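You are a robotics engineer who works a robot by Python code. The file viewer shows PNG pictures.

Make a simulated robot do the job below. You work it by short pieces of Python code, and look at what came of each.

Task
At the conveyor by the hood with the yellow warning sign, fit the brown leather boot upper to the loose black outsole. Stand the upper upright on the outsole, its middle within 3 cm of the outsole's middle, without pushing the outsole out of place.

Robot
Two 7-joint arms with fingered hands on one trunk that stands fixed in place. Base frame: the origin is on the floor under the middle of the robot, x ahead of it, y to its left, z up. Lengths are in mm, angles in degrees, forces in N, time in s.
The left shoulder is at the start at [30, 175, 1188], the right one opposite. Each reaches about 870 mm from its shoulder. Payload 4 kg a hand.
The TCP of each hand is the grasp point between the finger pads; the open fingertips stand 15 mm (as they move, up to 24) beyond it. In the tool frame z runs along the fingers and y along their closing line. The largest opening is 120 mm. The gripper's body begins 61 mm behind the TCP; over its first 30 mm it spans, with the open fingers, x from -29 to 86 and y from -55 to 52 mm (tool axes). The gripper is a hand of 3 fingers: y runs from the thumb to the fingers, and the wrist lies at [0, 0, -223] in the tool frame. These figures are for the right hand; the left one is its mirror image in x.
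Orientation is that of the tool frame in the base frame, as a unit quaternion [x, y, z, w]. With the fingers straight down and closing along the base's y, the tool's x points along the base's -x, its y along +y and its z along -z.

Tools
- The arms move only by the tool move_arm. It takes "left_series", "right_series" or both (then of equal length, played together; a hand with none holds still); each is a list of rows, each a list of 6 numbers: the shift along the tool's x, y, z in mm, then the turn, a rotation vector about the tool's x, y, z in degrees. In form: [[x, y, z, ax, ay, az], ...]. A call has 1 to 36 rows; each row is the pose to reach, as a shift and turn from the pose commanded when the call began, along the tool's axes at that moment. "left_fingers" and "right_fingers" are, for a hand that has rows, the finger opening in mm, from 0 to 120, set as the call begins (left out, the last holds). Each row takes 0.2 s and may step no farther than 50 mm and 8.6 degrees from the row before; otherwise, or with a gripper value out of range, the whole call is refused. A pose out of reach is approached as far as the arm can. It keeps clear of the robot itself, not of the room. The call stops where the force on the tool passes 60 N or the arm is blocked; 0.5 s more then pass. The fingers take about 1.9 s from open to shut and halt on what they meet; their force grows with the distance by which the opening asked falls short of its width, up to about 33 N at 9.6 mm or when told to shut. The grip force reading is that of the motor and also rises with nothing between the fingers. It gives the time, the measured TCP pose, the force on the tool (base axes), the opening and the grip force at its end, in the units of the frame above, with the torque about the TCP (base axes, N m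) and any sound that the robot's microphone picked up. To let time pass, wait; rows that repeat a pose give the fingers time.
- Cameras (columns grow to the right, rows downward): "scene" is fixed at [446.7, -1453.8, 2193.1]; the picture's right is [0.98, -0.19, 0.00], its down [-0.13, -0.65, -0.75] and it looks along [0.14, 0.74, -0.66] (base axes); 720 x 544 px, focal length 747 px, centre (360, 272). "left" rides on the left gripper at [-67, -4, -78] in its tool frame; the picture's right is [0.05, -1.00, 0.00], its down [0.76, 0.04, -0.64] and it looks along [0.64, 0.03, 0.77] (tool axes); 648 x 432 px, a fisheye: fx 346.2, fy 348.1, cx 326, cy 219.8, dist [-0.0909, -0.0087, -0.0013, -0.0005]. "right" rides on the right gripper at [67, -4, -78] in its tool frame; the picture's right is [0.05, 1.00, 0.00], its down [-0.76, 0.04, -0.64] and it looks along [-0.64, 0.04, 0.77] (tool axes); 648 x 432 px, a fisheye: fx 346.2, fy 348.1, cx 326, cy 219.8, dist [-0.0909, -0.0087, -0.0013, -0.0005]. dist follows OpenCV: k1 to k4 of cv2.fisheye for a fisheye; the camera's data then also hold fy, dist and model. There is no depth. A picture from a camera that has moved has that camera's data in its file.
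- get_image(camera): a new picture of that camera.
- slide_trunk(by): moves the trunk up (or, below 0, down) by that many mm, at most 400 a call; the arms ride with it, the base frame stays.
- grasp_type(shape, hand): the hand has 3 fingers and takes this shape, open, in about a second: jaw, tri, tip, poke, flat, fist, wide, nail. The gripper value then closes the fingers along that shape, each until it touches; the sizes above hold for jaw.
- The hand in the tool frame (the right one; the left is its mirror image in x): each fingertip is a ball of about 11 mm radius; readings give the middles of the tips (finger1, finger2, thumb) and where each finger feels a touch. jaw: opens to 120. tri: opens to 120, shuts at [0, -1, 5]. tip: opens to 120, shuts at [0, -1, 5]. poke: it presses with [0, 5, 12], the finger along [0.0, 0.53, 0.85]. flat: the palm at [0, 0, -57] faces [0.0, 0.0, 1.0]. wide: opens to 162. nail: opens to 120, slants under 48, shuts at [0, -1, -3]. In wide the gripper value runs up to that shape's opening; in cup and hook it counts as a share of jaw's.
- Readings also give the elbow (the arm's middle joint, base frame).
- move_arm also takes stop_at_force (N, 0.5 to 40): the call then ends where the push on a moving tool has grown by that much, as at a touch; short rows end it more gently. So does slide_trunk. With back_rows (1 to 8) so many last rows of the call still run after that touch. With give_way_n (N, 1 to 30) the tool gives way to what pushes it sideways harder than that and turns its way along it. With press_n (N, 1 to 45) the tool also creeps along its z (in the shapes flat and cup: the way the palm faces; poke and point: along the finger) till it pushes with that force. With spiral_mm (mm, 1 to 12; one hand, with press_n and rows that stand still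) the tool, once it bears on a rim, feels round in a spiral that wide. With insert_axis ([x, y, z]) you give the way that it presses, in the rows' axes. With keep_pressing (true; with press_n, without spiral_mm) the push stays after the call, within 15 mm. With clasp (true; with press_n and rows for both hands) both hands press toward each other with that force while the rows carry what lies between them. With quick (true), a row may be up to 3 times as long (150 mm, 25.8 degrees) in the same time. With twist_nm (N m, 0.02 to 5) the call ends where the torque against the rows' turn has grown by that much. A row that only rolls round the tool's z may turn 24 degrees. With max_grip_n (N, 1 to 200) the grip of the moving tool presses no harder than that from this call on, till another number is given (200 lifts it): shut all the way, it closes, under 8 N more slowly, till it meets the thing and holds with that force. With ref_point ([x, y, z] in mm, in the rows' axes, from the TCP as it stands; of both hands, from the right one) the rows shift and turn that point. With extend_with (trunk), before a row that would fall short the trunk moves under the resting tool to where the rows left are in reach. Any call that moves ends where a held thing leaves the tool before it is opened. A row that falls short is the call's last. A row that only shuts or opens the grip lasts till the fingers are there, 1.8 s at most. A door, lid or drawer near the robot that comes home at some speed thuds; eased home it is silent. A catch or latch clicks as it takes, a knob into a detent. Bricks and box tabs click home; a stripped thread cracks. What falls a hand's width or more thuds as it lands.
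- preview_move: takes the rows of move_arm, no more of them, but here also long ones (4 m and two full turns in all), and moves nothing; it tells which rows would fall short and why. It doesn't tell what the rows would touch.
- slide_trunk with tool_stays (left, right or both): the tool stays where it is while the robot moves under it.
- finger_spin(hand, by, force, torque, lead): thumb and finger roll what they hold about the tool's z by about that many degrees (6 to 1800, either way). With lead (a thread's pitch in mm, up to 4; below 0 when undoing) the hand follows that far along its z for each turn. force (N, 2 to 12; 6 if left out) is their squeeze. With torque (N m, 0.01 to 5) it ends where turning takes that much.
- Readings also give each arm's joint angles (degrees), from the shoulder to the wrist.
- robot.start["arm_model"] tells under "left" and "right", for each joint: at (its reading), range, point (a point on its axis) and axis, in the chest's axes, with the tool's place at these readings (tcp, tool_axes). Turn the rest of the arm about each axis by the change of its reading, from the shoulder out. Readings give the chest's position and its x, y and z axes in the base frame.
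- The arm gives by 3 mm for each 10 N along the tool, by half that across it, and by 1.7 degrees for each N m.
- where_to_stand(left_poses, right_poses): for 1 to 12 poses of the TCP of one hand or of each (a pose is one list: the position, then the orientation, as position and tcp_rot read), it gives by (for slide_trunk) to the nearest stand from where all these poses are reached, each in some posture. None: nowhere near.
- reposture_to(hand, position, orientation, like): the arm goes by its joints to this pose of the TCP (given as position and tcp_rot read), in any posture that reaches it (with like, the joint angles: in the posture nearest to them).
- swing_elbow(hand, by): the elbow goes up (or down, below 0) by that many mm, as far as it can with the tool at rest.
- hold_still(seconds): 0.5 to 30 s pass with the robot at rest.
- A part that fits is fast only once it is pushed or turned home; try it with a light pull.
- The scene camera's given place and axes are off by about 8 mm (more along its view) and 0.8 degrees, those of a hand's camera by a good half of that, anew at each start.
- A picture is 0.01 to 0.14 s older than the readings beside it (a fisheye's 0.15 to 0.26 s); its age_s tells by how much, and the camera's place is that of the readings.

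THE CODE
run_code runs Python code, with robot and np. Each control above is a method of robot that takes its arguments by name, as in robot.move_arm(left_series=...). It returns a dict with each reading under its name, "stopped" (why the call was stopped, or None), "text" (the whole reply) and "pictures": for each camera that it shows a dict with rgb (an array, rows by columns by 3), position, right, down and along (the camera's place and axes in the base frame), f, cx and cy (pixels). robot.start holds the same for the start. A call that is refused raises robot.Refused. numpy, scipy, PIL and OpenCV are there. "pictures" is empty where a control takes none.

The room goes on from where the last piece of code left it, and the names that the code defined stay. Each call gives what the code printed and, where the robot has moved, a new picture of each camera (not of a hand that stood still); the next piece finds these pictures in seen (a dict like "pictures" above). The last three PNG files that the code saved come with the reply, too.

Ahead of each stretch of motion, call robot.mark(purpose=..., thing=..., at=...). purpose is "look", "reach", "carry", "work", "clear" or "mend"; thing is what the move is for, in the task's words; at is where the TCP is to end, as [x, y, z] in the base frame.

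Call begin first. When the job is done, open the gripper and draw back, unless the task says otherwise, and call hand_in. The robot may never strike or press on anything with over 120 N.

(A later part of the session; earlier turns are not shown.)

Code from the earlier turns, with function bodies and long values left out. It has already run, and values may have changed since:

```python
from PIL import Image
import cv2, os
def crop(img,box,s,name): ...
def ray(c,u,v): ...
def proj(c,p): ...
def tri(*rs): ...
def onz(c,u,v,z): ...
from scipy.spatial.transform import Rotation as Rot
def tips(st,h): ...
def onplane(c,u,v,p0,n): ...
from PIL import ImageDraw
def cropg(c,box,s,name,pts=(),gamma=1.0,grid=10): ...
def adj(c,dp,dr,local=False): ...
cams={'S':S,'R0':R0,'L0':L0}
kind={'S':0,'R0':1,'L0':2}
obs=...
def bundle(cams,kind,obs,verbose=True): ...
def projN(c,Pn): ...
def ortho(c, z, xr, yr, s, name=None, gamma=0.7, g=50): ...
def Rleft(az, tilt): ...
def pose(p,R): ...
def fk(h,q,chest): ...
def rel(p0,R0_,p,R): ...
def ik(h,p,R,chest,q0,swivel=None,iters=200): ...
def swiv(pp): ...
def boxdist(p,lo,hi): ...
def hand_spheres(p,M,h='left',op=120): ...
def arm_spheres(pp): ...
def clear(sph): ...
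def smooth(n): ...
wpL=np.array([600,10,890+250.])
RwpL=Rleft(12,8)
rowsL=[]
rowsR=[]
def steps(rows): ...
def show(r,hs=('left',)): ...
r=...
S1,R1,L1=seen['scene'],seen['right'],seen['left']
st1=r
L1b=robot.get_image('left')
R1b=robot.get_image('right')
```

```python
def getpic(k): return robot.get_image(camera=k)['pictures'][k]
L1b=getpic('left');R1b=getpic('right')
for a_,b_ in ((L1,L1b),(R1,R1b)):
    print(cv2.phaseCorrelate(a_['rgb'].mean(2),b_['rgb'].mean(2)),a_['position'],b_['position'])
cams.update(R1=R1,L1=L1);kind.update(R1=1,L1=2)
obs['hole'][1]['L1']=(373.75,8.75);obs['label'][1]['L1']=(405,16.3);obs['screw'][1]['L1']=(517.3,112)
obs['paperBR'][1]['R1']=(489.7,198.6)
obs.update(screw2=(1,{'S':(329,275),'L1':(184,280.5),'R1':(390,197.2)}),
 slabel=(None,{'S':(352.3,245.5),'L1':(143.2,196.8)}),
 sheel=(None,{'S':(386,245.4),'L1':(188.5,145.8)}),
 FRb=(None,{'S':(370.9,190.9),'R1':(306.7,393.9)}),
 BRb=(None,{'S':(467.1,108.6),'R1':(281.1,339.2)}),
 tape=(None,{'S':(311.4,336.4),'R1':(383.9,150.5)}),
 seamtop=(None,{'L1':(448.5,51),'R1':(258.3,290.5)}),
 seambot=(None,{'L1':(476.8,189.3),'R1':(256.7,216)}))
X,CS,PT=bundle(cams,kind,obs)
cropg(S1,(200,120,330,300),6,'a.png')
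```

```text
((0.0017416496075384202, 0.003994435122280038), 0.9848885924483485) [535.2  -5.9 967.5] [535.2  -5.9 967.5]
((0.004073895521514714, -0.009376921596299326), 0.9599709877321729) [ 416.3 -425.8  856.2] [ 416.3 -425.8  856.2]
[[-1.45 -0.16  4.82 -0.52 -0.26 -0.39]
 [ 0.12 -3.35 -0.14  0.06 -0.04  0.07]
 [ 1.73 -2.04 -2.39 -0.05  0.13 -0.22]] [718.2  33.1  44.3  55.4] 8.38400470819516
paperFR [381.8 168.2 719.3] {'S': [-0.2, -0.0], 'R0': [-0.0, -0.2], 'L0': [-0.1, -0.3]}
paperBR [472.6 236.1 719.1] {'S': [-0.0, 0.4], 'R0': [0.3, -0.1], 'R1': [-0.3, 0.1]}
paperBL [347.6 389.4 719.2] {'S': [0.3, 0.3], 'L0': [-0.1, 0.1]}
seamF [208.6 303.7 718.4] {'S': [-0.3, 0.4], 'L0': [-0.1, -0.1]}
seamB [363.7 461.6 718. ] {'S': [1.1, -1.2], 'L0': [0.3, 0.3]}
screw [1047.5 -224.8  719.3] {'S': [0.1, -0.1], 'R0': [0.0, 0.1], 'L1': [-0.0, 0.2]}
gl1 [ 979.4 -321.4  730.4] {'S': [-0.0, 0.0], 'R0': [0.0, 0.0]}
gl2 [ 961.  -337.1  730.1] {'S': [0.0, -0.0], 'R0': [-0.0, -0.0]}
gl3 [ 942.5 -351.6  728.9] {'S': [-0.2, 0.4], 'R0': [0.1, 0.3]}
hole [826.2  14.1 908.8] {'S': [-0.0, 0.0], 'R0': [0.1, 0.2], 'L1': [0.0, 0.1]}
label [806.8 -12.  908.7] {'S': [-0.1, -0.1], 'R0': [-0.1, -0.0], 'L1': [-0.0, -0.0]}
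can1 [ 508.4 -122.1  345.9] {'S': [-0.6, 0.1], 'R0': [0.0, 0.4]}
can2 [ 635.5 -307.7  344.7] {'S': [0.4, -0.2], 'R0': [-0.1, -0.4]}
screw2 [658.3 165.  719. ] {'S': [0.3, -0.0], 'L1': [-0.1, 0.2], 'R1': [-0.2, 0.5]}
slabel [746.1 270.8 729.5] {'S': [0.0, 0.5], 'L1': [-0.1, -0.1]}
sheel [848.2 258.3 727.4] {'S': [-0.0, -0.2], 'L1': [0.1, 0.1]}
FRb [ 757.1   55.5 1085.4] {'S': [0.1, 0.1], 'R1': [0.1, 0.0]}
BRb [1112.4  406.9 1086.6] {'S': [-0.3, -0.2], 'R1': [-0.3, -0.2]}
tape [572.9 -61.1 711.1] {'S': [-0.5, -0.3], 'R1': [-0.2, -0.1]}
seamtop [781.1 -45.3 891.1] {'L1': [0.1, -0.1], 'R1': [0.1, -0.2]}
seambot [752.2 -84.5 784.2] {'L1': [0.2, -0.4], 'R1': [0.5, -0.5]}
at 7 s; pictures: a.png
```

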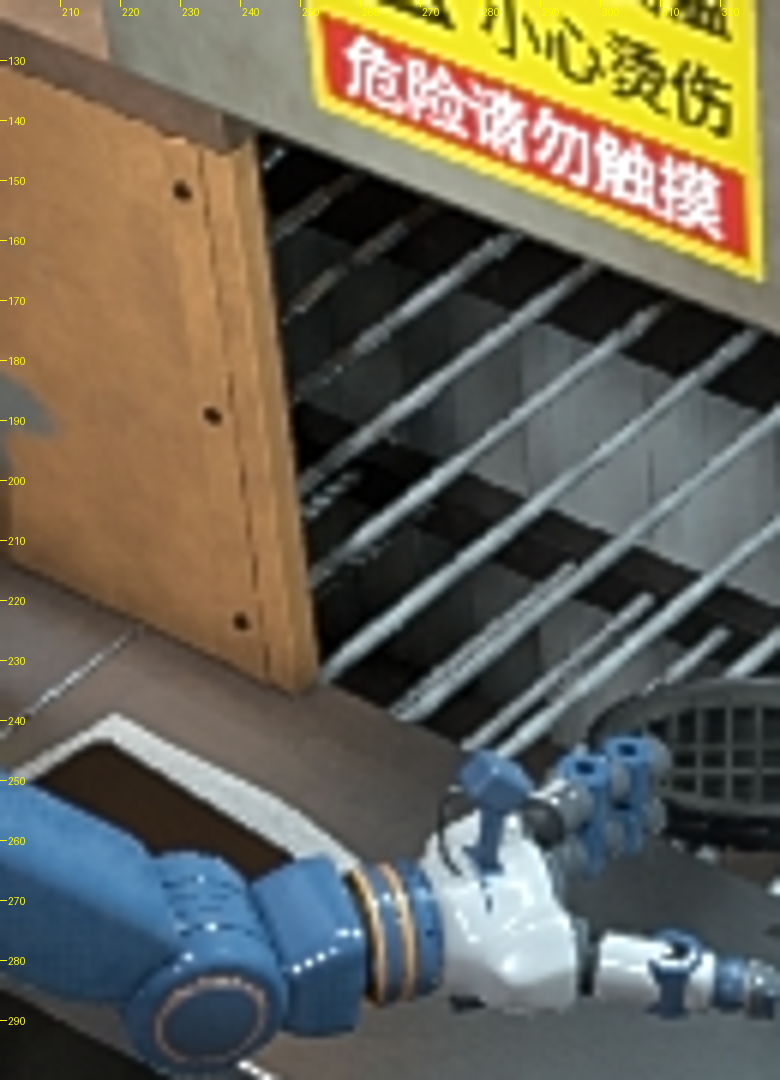

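```python
Sc,Rc,Lc,R1c,L1c=[CS[k] for k in ('S','R0','L0','R1','L1')]
def planeview(c,O,e1,e2,ar,br,s,gamma=0.7,g=20):
    xs=np.arange(ar[0],ar[1],1/s);ys=np.arange(br[1],br[0],-1/s)
    A,B=np.meshgrid(xs,ys);u,v=projN(c,np.array(O)+A[...,None]*np.array(e1)+B[...,None]*np.array(e2))
    img=(255*(c['rgb']/255.)**gamma).astype(np.uint8)
    o=cv2.remap(img,(u-0.5).astype(np.float32),(v-0.5).astype(np.float32),cv2.INTER_CUBIC)
    im=Image.fromarray(o);d=ImageDraw.Draw(im)
    for x in range(int(np.ceil(ar[0]/g))*g,ar[1],g):
        d.text(((x-ar[0])*s+2,2),str(x),fill=(255,255,0))
        for y in range(int(np.ceil(br[0]/g))*g,br[1],g):
            px,py=(x-ar[0])*s,(br[1]-y)*s
            d.line([px-2,py,px+2,py],fill=(255,255,0));d.line([px,py-2,px,py+2],fill=(255,255,0))
    for y in range(int(np.ceil(br[0]/g))*g,br[1],g): d.text((2,(br[1]-y)*s-5),str(y),fill=(255,255,0))
    return im
def hs(ims,name): Image.fromarray(np.hstack([np.array(i) for i in ims])).save(name)
def vs(ims,name): Image.fromarray(np.vstack([np.array(i) for i in ims])).save(name)
BO=np.array([826.2,14.1,0]);bu=np.array([np.cos(np.radians(53)),np.sin(np.radians(53)),0]);bv=np.array([-bu[1],bu[0],0]);ez=np.array([0,0,1.])
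hs([planeview(L1c,BO,bu,ez,(-260,80),(700,930),2.5),planeview(R1c,BO-20*bu,bv,ez,(-70,70),(700,930),2.5)],'a.png')
ex=np.array([1.,0,0]);ey=np.array([0,1.,0])
vs([planeview(Sc,[0,0,729],ex,ey,(560,900),(200,360),3),planeview(L1c,[0,0,729],ex,ey,(560,900),(200,360),3)],'b.png')
hs([planeview(c,BO+ez*z,bu,bv,(-110,70),(-70,70),3) for c,z in ((Sc,891),(L1c,891))],'c.png')
```

```text
at 7 s; pictures: a.png, b.png, c.png
```

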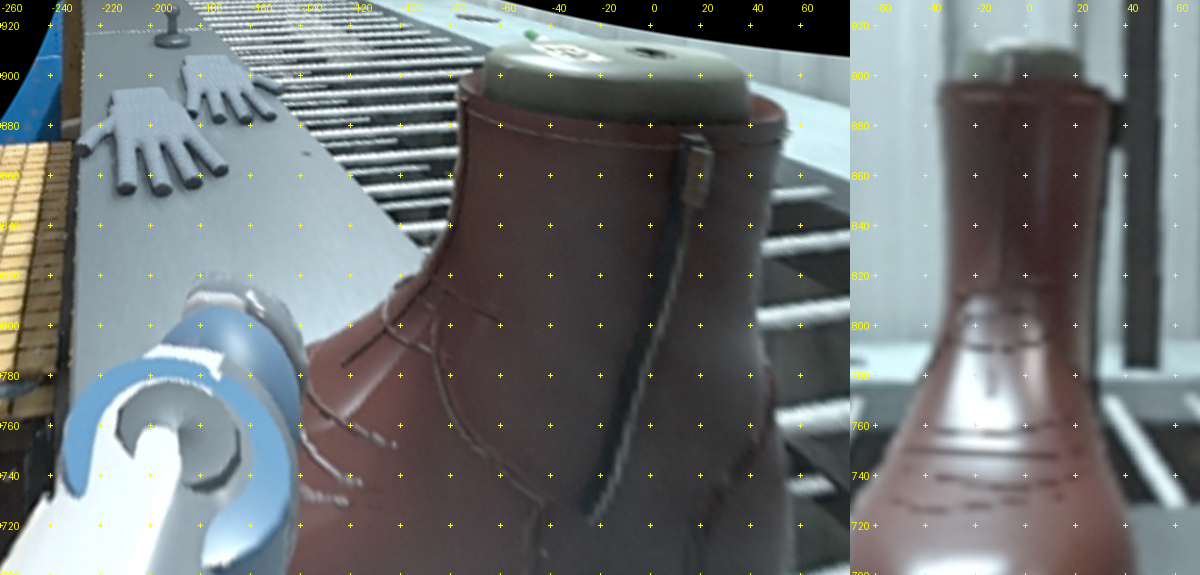

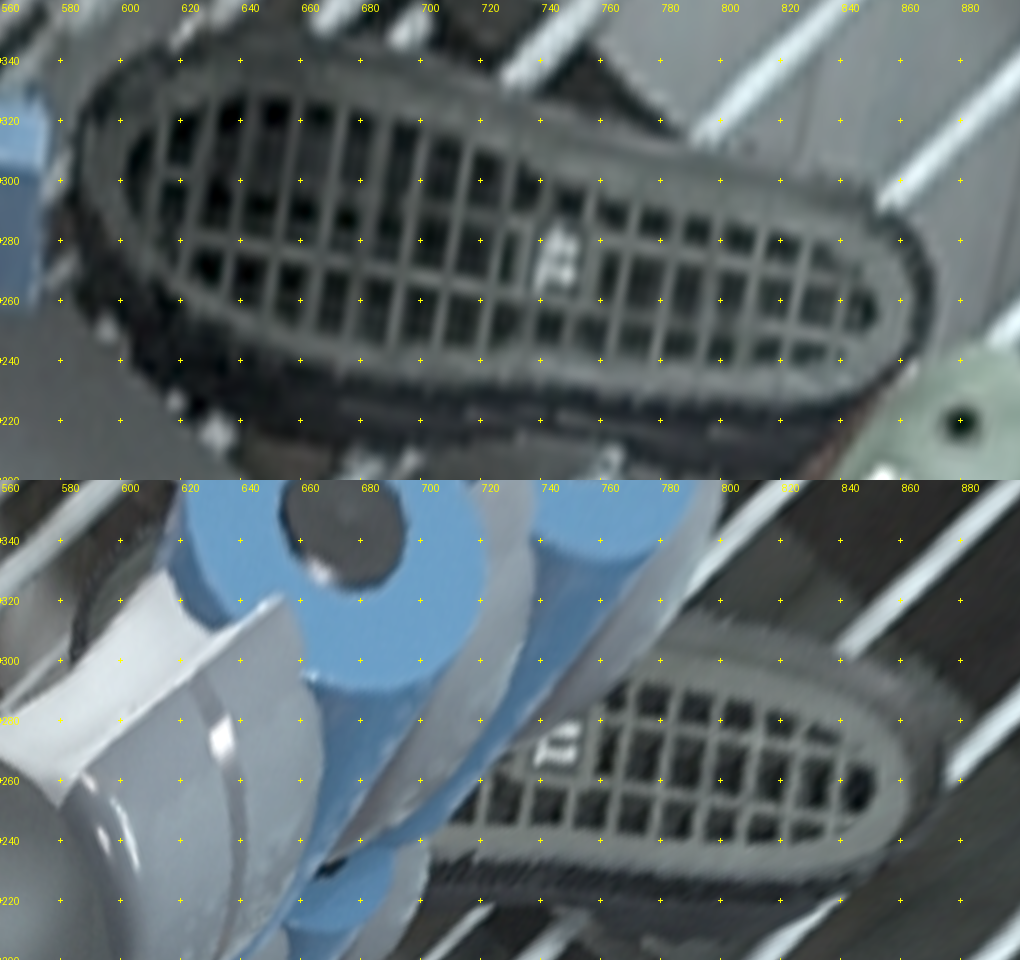

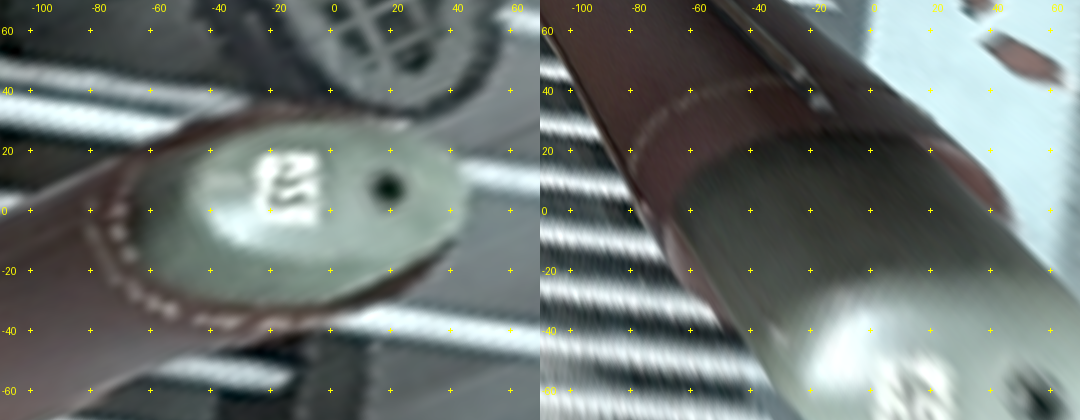

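```python
print('pull',tri(ray(L1c,357.5,52),ray(R1c,283.5,282)))
print('panel',onz(Sc,249.5,235.7,718.2),onz(Sc,253.3,233.8,718.2))
ch1=np.array(st1['chest position'])
def cur(r,h='left'): return np.array(r[h+'_position']),Rot.from_quat(r[h+'_tcp_rot'])
# last commanded pose (trunk lowered by 250)
pc,Rc_=wpL-[0,0,250],RwpL
pc=pc+ (np.array(st1['left_position'])-pc)*0.5
gaz,gt=23,5;Rg=Rleft(gaz,gt);gz=Rg.apply([0,0,1])
G=np.array([814.8,-1.1,864])-2*gz
def bez(Ps,t):
    Ps=[np.array(p,float) for p in Ps]
    while len(Ps)>1: Ps=[a+(b-a)*t for a,b in zip(Ps[:-1],Ps[1:])]
    return Ps[0]
ts=np.cumsum([0.6,1,1.2,1.3,1.3,1.2,1.1,1,0.8,0.6,0.45,0.3]);ts/=ts[-1]
path=[]
for t in ts:
    p=bez([pc,G-150*gz,G-90*gz,G],t);k=min(1,t/0.8);k=k*k*(3-2*k)
    path.append((p,Rleft(12+(gaz-12)*k,8+(gt-8)*k)))
rows=[rel(pc,Rc_,p,R) for p,R in path];print(steps(rows))
q=np.array(st1['left_joint angles']);print('swivel',swiv(fk('left',q,ch1)[2]),fk('left',q,ch1)[0])
for p,R in path:
    q,e=ik('left',p,R,ch1,q,-25);_,M,pp,_=fk('left',q,ch1)
    print(p.round(),q.round(),round(e,1),clear(hand_spheres(p,M)+arm_spheres(pp)),'shaft in tool',R.inv().apply(np.array([814.8,-1.1,864])-p).round())
ext=[rel(pc,Rc_,G+[-5,5,35],Rg),rel(pc,Rc_,[800,135,905],Rleft(-8,5)),rel(pc,Rc_,[798,269,900],Rleft(-38,5)),rel(pc,Rc_,[798,269,875],Rleft(-38,5))]
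print(robot.preview_move(left_series=rows+ext)['text'])
```

```text
pull (array([788.6,  23.6, 878.7]), [0.4, 0.4])
panel [441.9 391.2 718.2] [454.3 398.5 718.2]
(np.float64(26.0), np.float64(2.5))
swivel -33.54474281896625 [599.30224193  11.3895344  892.05496161]
[613.  -0. 888.] [-65.  65. -47. 109.  54. -44.  83.] 0.0 [190, 335] shaft in tool [ -3. -43. 199.]
[633. -15. 885.] [-62.  67. -45. 102.  59. -43.  78.] 0.0 [191, 356] shaft in tool [ -3. -28. 182.]
[655. -27. 882.] [-60.  70. -44.  94.  66. -43.  71.] 0.0 [192, 377] shaft in tool [ -3. -16. 162.]
[680. -34. 878.] [-57.  74. -43.  86.  73. -43.  63.] 0.0 [191, 394] shaft in tool [ -2.  -8. 140.]
[703. -35. 875.] [-53.  77. -42.  77.  80. -43.  56.] 0.0 [189, 408] shaft in tool [ -1.  -5. 117.]
[726. -33. 873.] [-49.  80. -42.  68.  85. -44.  49.] 0.0 [178, 398] shaft in tool [-0. -3. 95.]
[747. -27. 871.] [-46.  83. -42.  60.  89. -44.  43.] 0.0 [167, 384] shaft in tool [ 0. -2. 73.]
[767. -21. 869.] [-42.  85. -42.  52.  92. -43.  39.] 0.0 [157, 369] shaft in tool [ 0. -1. 52.]
[783. -14. 867.] [-38.  87. -42.  46.  95. -43.  34.] 0.0 [148, 355] shaft in tool [ 0. -0. 34.]
[796.  -9. 866.] [-35.  90. -42.  39.  98. -42.  30.] 0.0 [143, 343] shaft in tool [ 0. -0. 20.]
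[806.  -5. 865.] [-33.  92. -42.  32. 101. -42.  25.] 0.0 [139, 331] shaft in tool [ 0. -0.  9.]
[813.  -2. 864.] [-30.  94. -42.  26. 104. -42.  20.] 0.0 [137, 321] shaft in tool [-0. -0.  2.]
every row is in reach
left fingertips at the last pose, as now bent (base frame): [[846.0, 322.0, 889.0], [843.0, 324.0, 859.0], [755.0, 211.0, 875.0]]
at 7 s; pictures: scene
```

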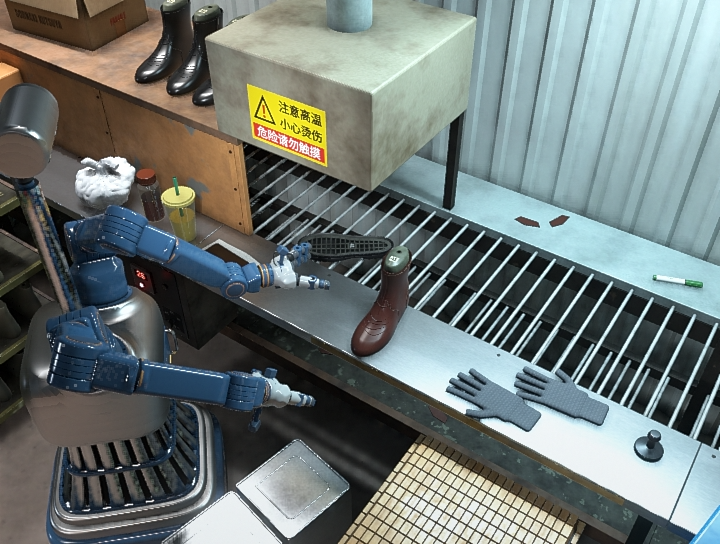

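```python
robot.mark(purpose='reach',thing='brown leather boot upper',at=[float(v) for v in G.round()])
r=robot.move_arm(left_series=rows,left_fingers=120)
show(r);st2=r
```

```text
stopped None clock 10.1
left [812.4, -2.9, 863.3] az 22.8 tilt 5.4 roll -0.3 F [-0.7, -1.5, 1.3] T [-0.08, 0.03, 0.0] open 120.0 grip 0.0
  q [-31.6, 92.1, -43.1, 30.0, 103.6, -41.3, 22.7] elbow [325.6, 17.6, 955.1] tips [[-14.9, 70.1, 4.8], [15.1, 71.8, 4.9], [0.1, -71.7, 3.2]]
chest [-1.0, -0.8, 937.5]
at 10 s; pictures: scene, left
```

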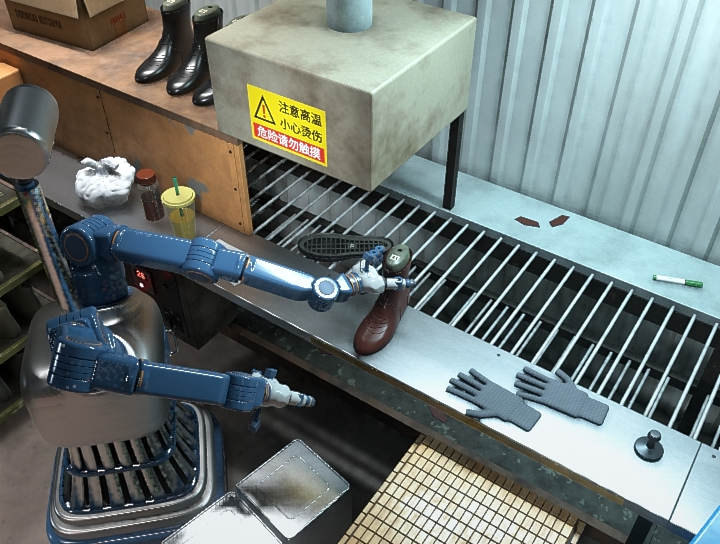

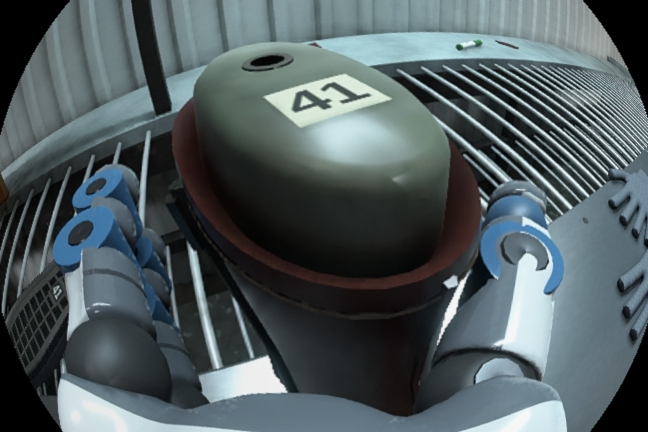

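```python
S2,L2=seen['scene'],seen['left'];R2=getpic('right')
def cal(c,k): i=dict(scene=0,right=1,left=2)[k]; return adj(c,X[6*i:6*i+3],X[6*i+3:6*i+6])
def cim(c,box,s,gamma=0.7):
    img=(255*(c['rgb']/255.)**gamma).astype(np.uint8)
    im=Image.fromarray(img).crop(box);return im.resize((int(im.width*s),int(im.height*s)),Image.BICUBIC)
hs([cim(S1,(335,230,430,365),6),cim(S2,(335,230,430,365),6)],'a.png')
hs([cim(R1,(205,135,345,335),4),cim(R2,(205,135,345,335),4)],'b.png')
L2c=cal(L2,'left')
cropg(L2c,(140,20,520,330),3,'c.png',[PT['hole'],PT['label'],PT['seamtop'],PT['screw']],grid=20)
print(onz(L2c,267.5,62,908.8),onz(L2c,328,98,908.8))
```

```text
[832.1  20.2 908.8] [811.5  -7.8 908.8]
at 10 s; pictures: a.png, b.png, c.png
```

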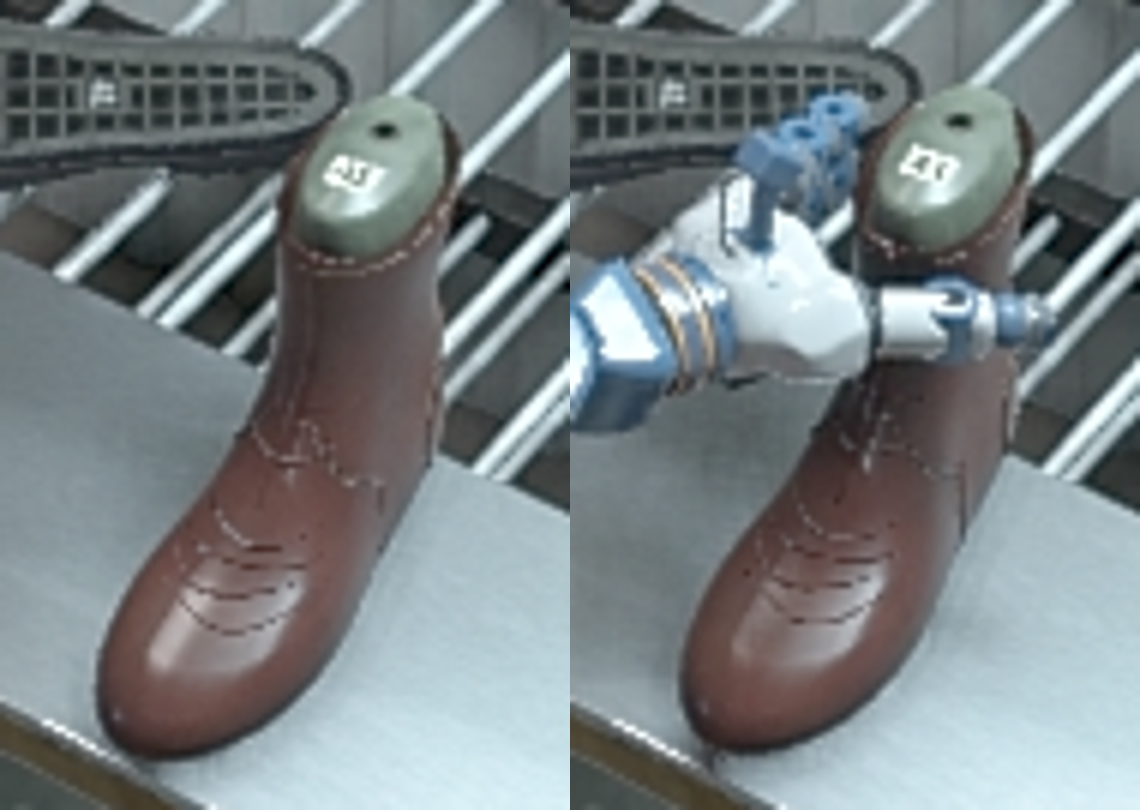

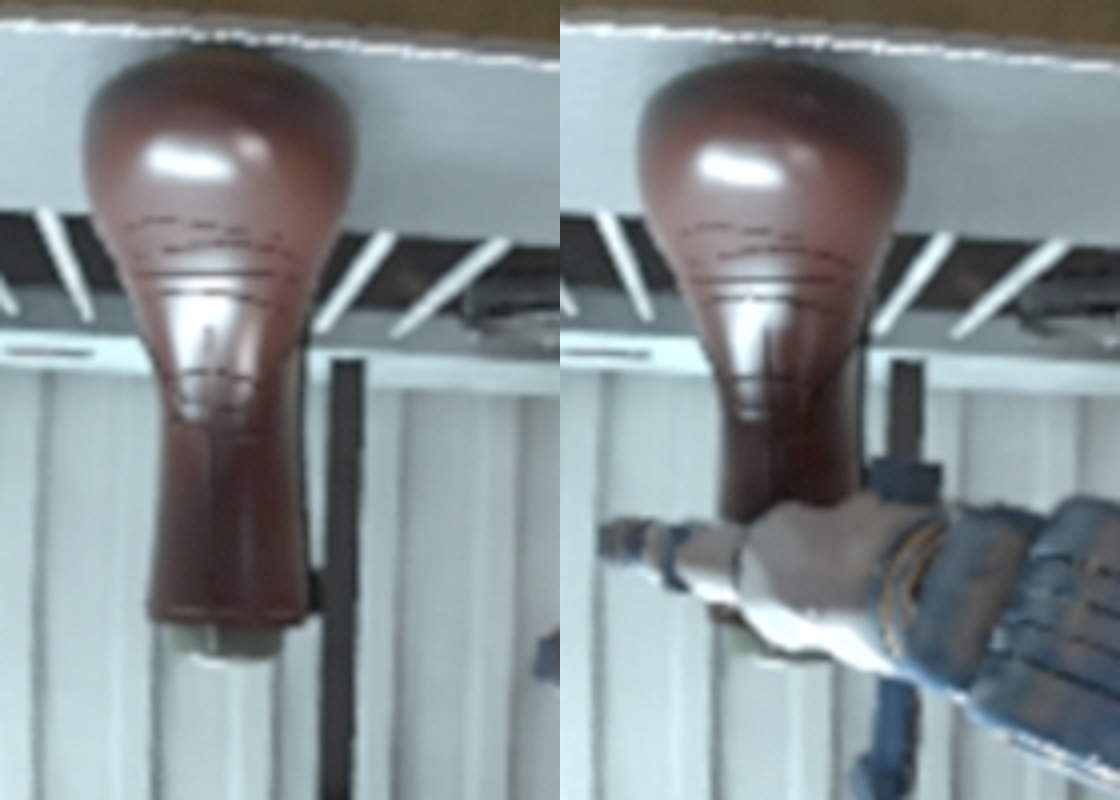

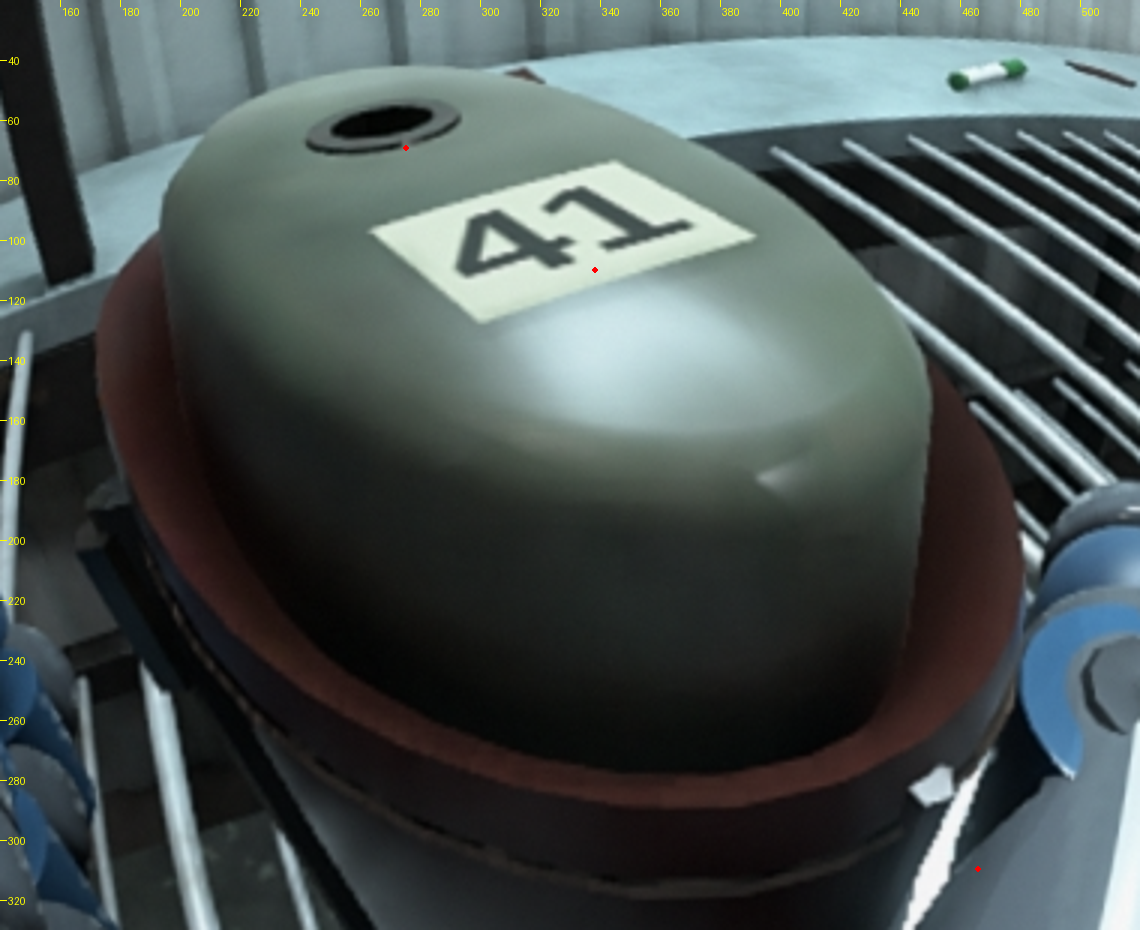

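```python
r=robot.move_arm(left_series=[[0,0,0,0,0,0]],left_fingers=0)
show(r);st3=r;print(r['text'])
```

```text
stopped None clock 12.6
left [811.7, 0.0, 864.9] az 22.9 tilt 5.5 roll -0.3 F [-2.3, 0.0, 1.1] T [-0.06, 0.07, 0.06] open 93.8 grip 4.6
  q [-31.6, 92.1, -43.1, 30.1, 103.6, -41.4, 22.7] elbow [325.6, 17.6, 955.1] tips [[-15.0, 47.6, 5.0], [14.9, 42.9, 4.8], [0.1, -71.7, 3.2]]
chest [-1.0, -0.6, 937.4]
clock: 12.6
left_position: [811.7, 0.0, 864.9]
left_tcp_rot: [-0.149, 0.725, 0.132, 0.659]
left_contact_force: [-2.3, 0.0, 1.1]
left_mean force: [-1.3, -1.69, 1.44]
left_torque: [-0.06, 0.07, 0.06]
left_opening: 93.8
left_finger_force: 4.6
left_shape: jaw
left_fingertips: [[-15.0, 47.6, 5.0], [14.9, 42.9, 4.8], [0.1, -71.7, 3.2]]
left_touch: [[-16.7, 37.9, 8.8], [14.2, 34.2, 7.8], [1.7, -33.6, -41.7]]
left_joint angles: [-31.6, 92.1, -43.1, 30.1, 103.6, -41.4, 22.7]
left_elbow: [325.6, 17.6, 955.1]
right_position: [469.9, -340.6, 841.5]
right_tcp_rot: [-0.431, 0.828, 0.166, 0.318]
right_contact_force: [0.6, -0.4, -0.1]
right_mean force: [0.09, 0.0, -0.05]
right_torque: [0.01, -0.03, 0.01]
right_opening: 120.1
right_finger_force: 0.1
right_shape: jaw
right_fingertips: [[15.1, 70.1, 5.3], [-14.9, 70.2, 5.0], [-0.4, -72.3, 3.1]]
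right_joint angles: [78.1, 33.1, 59.6, 101.1, -5.7, 46.4, -172.5]
right_elbow: [99.5, -441.6, 1127.7]
left joints allow a turn about the tool's z of: [190.0, -150.0]
trunk travel left (down, up): [0.0, 540.0]
chest position: [-1.0, -0.6, 937.4]
chest axes: [[1.0, 0.0001, -0.0001], [-0.0001, 1.0, 0.0001], [0.0001, -0.0001, 1.0]]
at 13 s; pictures: scene, left
```

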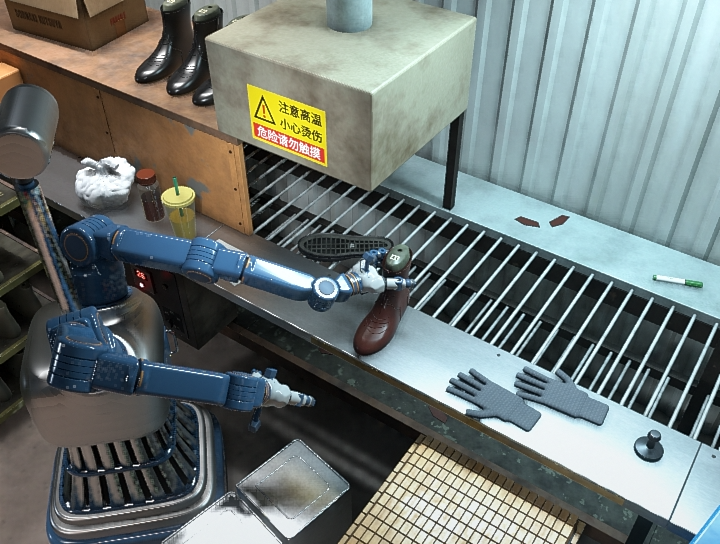

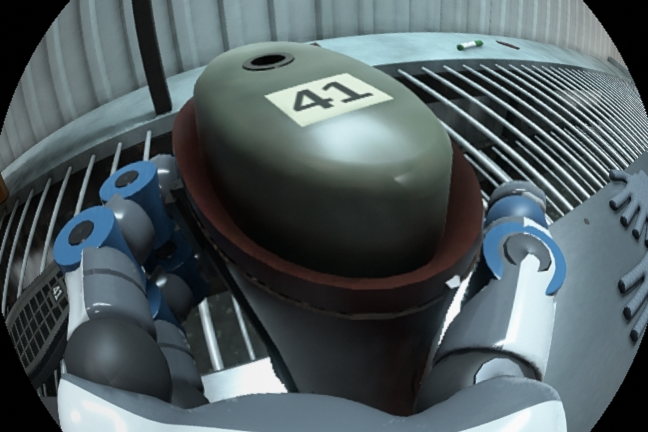

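```python
S3,L3=cal(seen['scene'],'scene'),cal(seen['left'],'left');R3=cal(getpic('right'),'right')
cropg(L3,(220,40,420,140),5,'a.png',grid=10)
cropg(S3,(375,235,425,285),14,'b.png',grid=5)
i1=planeview(S3,[0,0,730],ex,ey,(640,860),(-200,20),2.5);i2=planeview(Sc,[0,0,730],ex,ey,(640,860),(-200,20),2.5)
hs([i2,i1],'c.png')
```

```text
at 13 s; pictures: a.png, b.png, c.png
```

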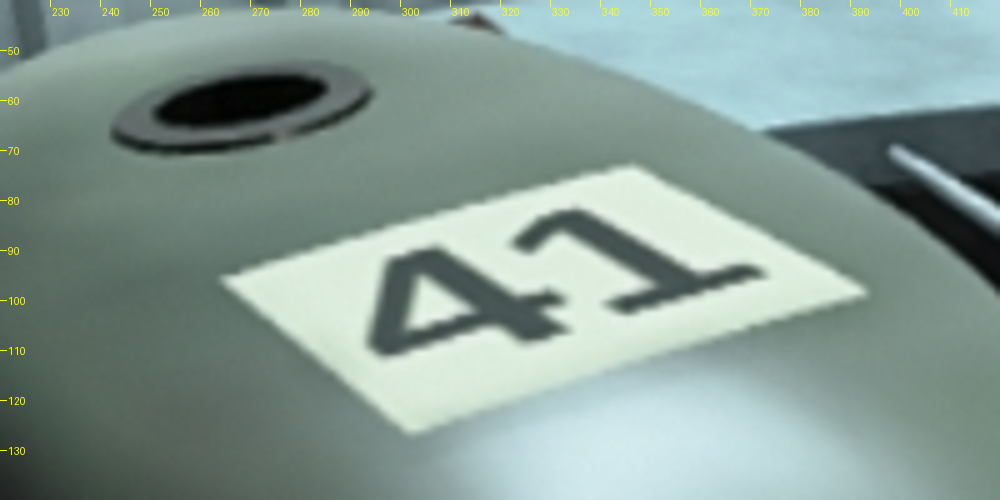

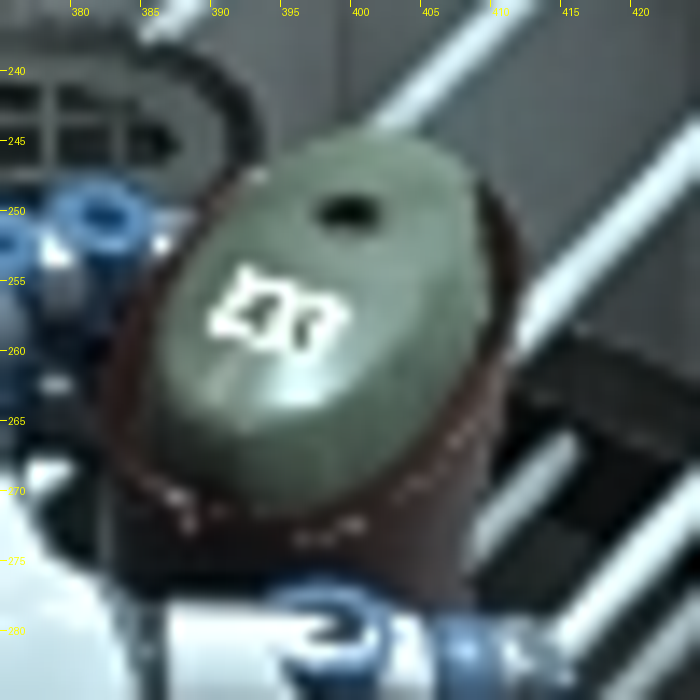

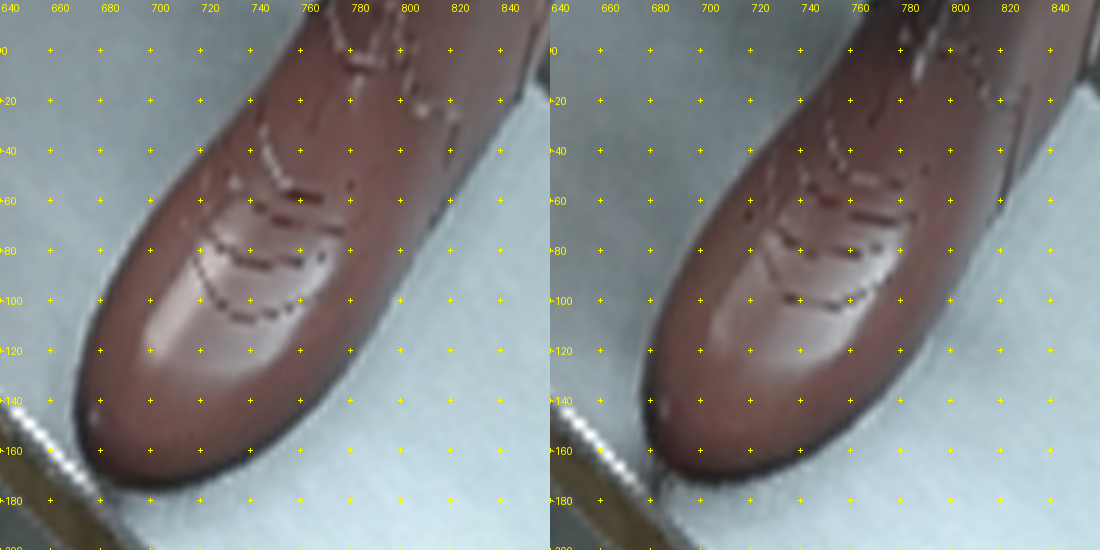

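```python
lc3=[(264,95.6),(346.6,72.8),(394,98.6),(302,126.8)]
h3,e_=tri(ray(S3,399.8,250.2),ray(L3,268.3,60));print('hole',h3,e_)
cs_=[onz(L3,u,v,909.3) for u,v in lc3];print(cs_,np.mean(cs_,0),onz(S3,394.9,257.3,909))
for a_,b_ in ((0,1),(3,2),(0,3),(1,2)):
    d=cs_[a_]-cs_[b_];print(np.linalg.norm(d).round(1),np.degrees(np.arctan2(d[1],d[0])).round(1))
bax=53.8;bu2=np.array([np.cos(np.radians(bax)),np.sin(np.radians(bax)),0]);bv2=np.array([-bu2[1],bu2[0],0])
C=np.array([829.6,18.4,864])-19*bu2
p3,Rr3=cur(st3);print('C',C,'in tool',Rr3.inv().apply(C-p3))
th=np.radians(np.arange(0,360,3))
def shaft2d(p,R,Cc=C,u=bu2,v=bv2):
    a=np.where(np.cos(th)<0,60,54)
    Pn=Cc+np.outer(a*np.cos(th),u)+np.outer(30.5*np.sin(th),v)
    return R.inv().apply(Pn-p)[:,1:]
def gaps(p,R,**k):
    s=shaft2d(p,R,**k)
    return {n:round(float(np.linalg.norm(s-c,axis=1).min()-rr),1) for n,c,rr in (('thumbbase',(-40,-54),14),('fingerbase',(40,-54),14),('ftip',(70,5),11),('ttip',(-72,3),11))},'palm',round(s[:,1].min()+57,1)
print(gaps(p3,Rr3))
sh=np.array([28.7,174.5,937.6])
for az,dy,dz in ((20,14,5),(19,15,4),(18.5,16,3),(19.5,13,4)):
    R=Rleft(az,5);p=C-R.apply([0,dy,dz]);w=p-R.apply([0,0,223])
    print(az,dy,dz,p.round(1),np.linalg.norm(w-sh).round(1),gaps(p,R))
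```

```text
hole [829.9  19.5 909.2] [0.2, 0.2]
[array([806.2,   6.4, 909.3]), array([824.3,  -6.7, 909.3]), array([813.3, -21.4, 909.3]), array([795.5,  -8.4, 909.3])] [809.825  -7.525 909.3  ] [810.9  -6.4 909. ]
22.3 144.1
22.0 143.9
18.3 54.1
18.4 53.2
C [818.37849232   3.06775407 864.        ] in tool [0.18827597 0.22299853 7.39852678]
({'thumbbase': -0.3, 'fingerbase': 24.7, 'ftip': 24.2, 'ttip': 24.0}, 'palm', np.float64(10.8))
20 14 5 [818.5 -11.8 864.4] 639.7 ({'thumbbase': 7.2, 'fingerbase': 14.3, 'ftip': 9.5, 'ttip': 36.8}, 'palm', np.float64(9.5))
19 15 4 [819.5 -12.4 864.3] 638.3 ({'thumbbase': 7.2, 'fingerbase': 13.3, 'ftip': 7.9, 'ttip': 37.6}, 'palm', np.float64(9.0))
18.5 16 3 [820.6 -13.1 864.3] 638.2 ({'thumbbase': 7.3, 'fingerbase': 12.0, 'ftip': 6.5, 'ttip': 38.6}, 'palm', np.float64(8.2))
19.5 13 4 [819.  -10.5 864.3] 638.3 ({'thumbbase': 5.7, 'fingerbase': 14.4, 'ftip': 10.0, 'ttip': 35.9}, 'palm', np.float64(8.7))
at 13 s; pictures: none, as the robot has not moved
```

```python
R2g=Rleft(19.5,5);G2=C-R2g.apply([0,14,4])
rows=[[0]*6]+[rel(G,Rg,G+(G2-G)*np.array([t*t,t,t]),Rleft(23-3.5*t,5)) for t in (0.55,1)]
print(G2,np.round(rows,1),robot.preview_move(left_series=rows)['text'])
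robot.mark(purpose='mend',thing='brown leather boot upper',at=[float(v) for v in G2.round()])
r=robot.move_arm(left_series=rows,left_fingers=120);show(r);print(r.get('left_touch'))
st4a=r
if r['stopped'] is None and not r.get('left_touch'):
    r=robot.move_arm(left_series=[[0]*6],left_fingers=0);show(r);print(r.get('left_touch'),r.get('left_mean force'))
st4=r
```

```text
[819.29557052 -11.4593733  864.34862297] [[  0.    0.    0.    0.    0.    0. ]
 [ -0.1  -5.6  -0.3   1.9   0.    0.2]
 [ -0.4 -11.3   2.1   3.5   0.    0.3]] every row is in reach
left fingertips at the last pose, as now bent (base frame): [[809.0, 36.0, 879.0], [808.0, 31.0, 849.0], [846.0, -77.0, 865.0]]
stopped None clock 14.9
left [819.7, -10.7, 864.6] az 19.5 tilt 4.9 roll -0.1 F [-0.2, 0.3, 0.1] T [-0.03, 0.04, 0.01] open 119.2 grip 0.0
  q [-31.0, 92.8, -43.7, 28.8, 101.8, -38.5, 23.7] elbow [324.5, 22.5, 950.4] tips [[-15.0, 70.8, 4.5], [14.9, 71.2, 4.1], [0.1, -71.7, 3.2]]
chest [-0.6, -0.5, 937.4]
None
stopped None clock 18.5
left [819.5, -11.0, 864.4] az 20.0 tilt 4.8 roll -0.1 F [1.3, -1.0, 0.3] T [-0.03, -0.01, 0.09] open 71.3 grip 33.2
  q [-31.0, 92.9, -43.6, 28.4, 102.0, -38.8, 23.3] elbow [327.7, 19.7, 949.2] tips [[-15.1, 59.1, 4.8], [15.3, 55.3, 4.9], [0.2, -32.7, 1.6]]
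chest [-0.6, -0.7, 937.4]
[[-16.4, 52.1, 8.0], [14.5, 47.2, 8.1], [-0.1, -24.9, -0.9]] [-0.12, 0.67, 0.03]
at 19 s; pictures: scene, left
```

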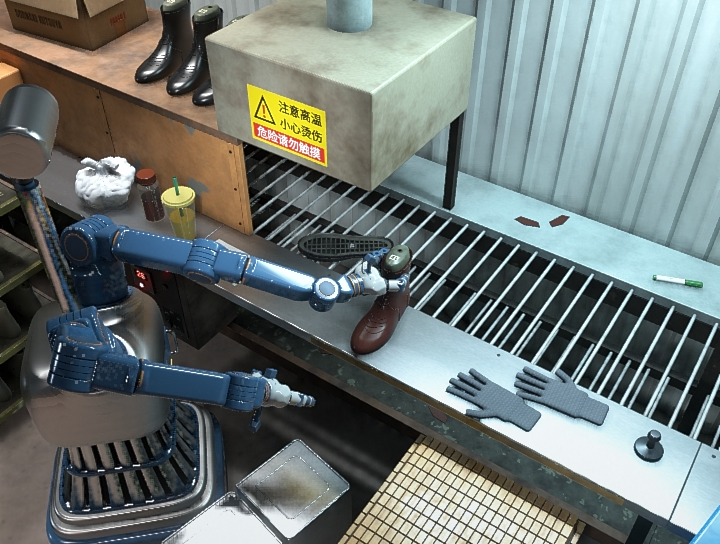

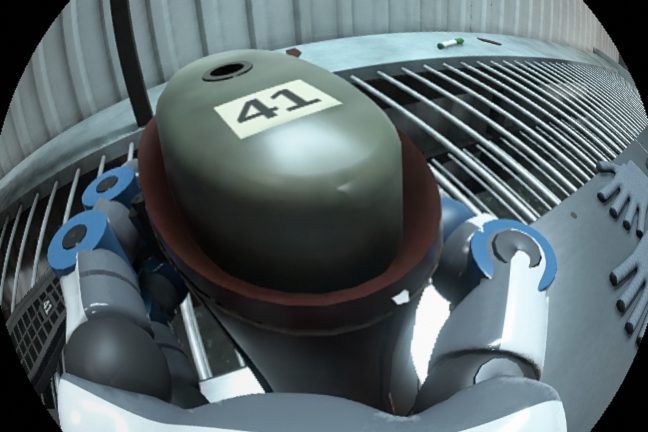

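```python
S4,L4=cal(seen['scene'],'scene'),cal(seen['left'],'left');R4=cal(getpic('right'),'right')
G3=G2+[-6,10,40];R3g=Rleft(16.5,5)
rows=[rel(G2,R2g,G2+(G3-G2)*np.array([t*t,t*t,t]),Rleft(19.5-3*t*t,5)) for t in (0.15,0.42,0.75,1)]
robot.mark(purpose='carry',thing='brown leather boot upper',at=[float(v) for v in G3.round()])
r=robot.move_arm(left_series=rows);show(r);print(r.get('left_touch'),r.get('left_mean force'));st5=r
```

```text
stopped None clock 20.0
left [812.5, -1.7, 903.6] az 16.5 tilt 5.1 roll 0.0 F [-0.4, 0.0, -8.5] T [0.09, -0.11, 0.03] open 69.2 grip 33.1
  q [-38.4, 85.5, -52.0, 45.5, 97.7, -29.4, 34.8] elbow [307.7, 4.6, 1003.0] tips [[-15.1, 59.1, 4.8], [15.6, 52.2, 5.0], [0.8, -30.8, 1.1]]
chest [2.5, -0.4, 938.5]
[[-17.2, 52.2, 7.1], [14.2, 44.9, 8.3], [0.8, -22.6, -0.9]] None
at 20 s; pictures: scene, left
```

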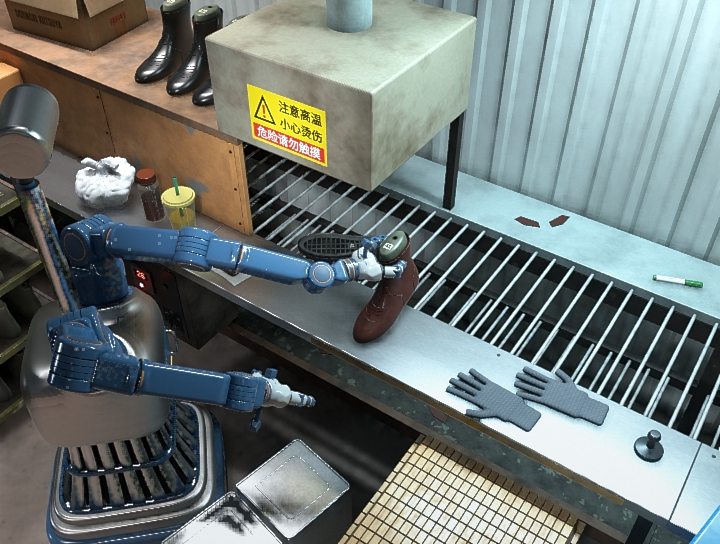

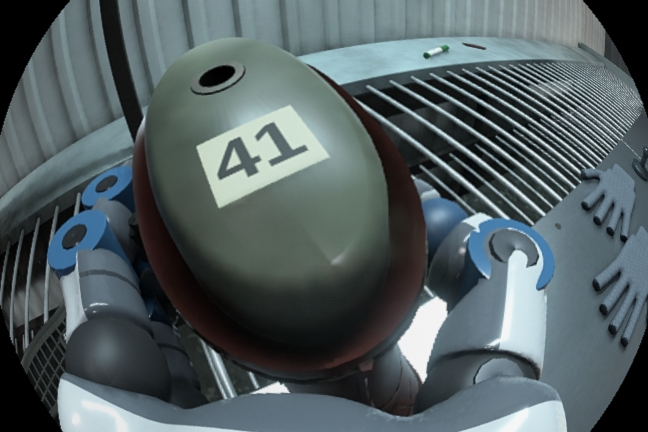

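```python
S5,L5=cal(seen['scene'],'scene'),cal(seen['left'],'left');R5=cal(getpic('right'),'right')
hs([cim(S4,(335,220,430,365),6),cim(S5,(335,220,430,365),6)],'a.png')
hs([cim(R4,(195,135,335,345),4),cim(R5,(195,135,335,345),4)],'b.png')
def autolabel(c,guess):
    # corners of the pale label, refined from a guess
    g=c['rgb'].astype(float).mean(2);G_=cv2.GaussianBlur(g,(0,0),0.7);guess=np.array(guess,float);cen=guess.mean(0);lines=[]
    from scipy.ndimage import map_coordinates as mc
    for i in range(4):
        a,b=guess[i],guess[(i+1)%4];n=np.array([b[1]-a[1],a[0]-b[0]]);n/=np.linalg.norm(n)
        if n@(a-cen)<0:n=-n
        Pn=[]
        for t in np.linspace(.12,.88,25):
            p=a+(b-a)*t;s=np.arange(-3,3.01,.1);q=p+s[:,None]*n-0.5
            v=mc(G_,[q[:,1],q[:,0]],order=3);Pn.append(p+n*s[np.argmin(np.gradient(v))])
        lines.append(np.array(Pn))
    # straight lines as planes through the camera
    Ns=[np.linalg.svd(np.array([ray(c,*p)[1] for p in Pn]))[2][-1] for Pn in lines];out=[]
    for i in range(4):
        d=np.cross(Ns[i-1],Ns[i]);d*=np.sign(d@c['along']);out.append(proj(c,c['position']+100*d/np.linalg.norm(d)))
    return np.array(out)
l3=autolabel(L3,lc3);l4=autolabel(L4,[(213.5,108),(300,79.5),(342,103),(242,138.5)]);l5=autolabel(L5,[(196,147),(291,104.5),(330,156),(218,209)])
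print(l3.round(1),l4.round(1),l5.round(1))
cropg(L5,(170,40,370,230),5,'c.png',list(l5))
```

```text
[[264.   95.9]
 [346.   73.1]
 [394.5  98.5]
 [301.8 126.8]] [[213.4 107.9]
 [299.3  79.3]
 [342.5 103.3]
 [240.7 139.2]] [[196.1 146.4]
 [290.2 104.9]
 [330.3 156.7]
 [218.7 208.6]]
at 20 s; pictures: a.png, b.png, c.png
```

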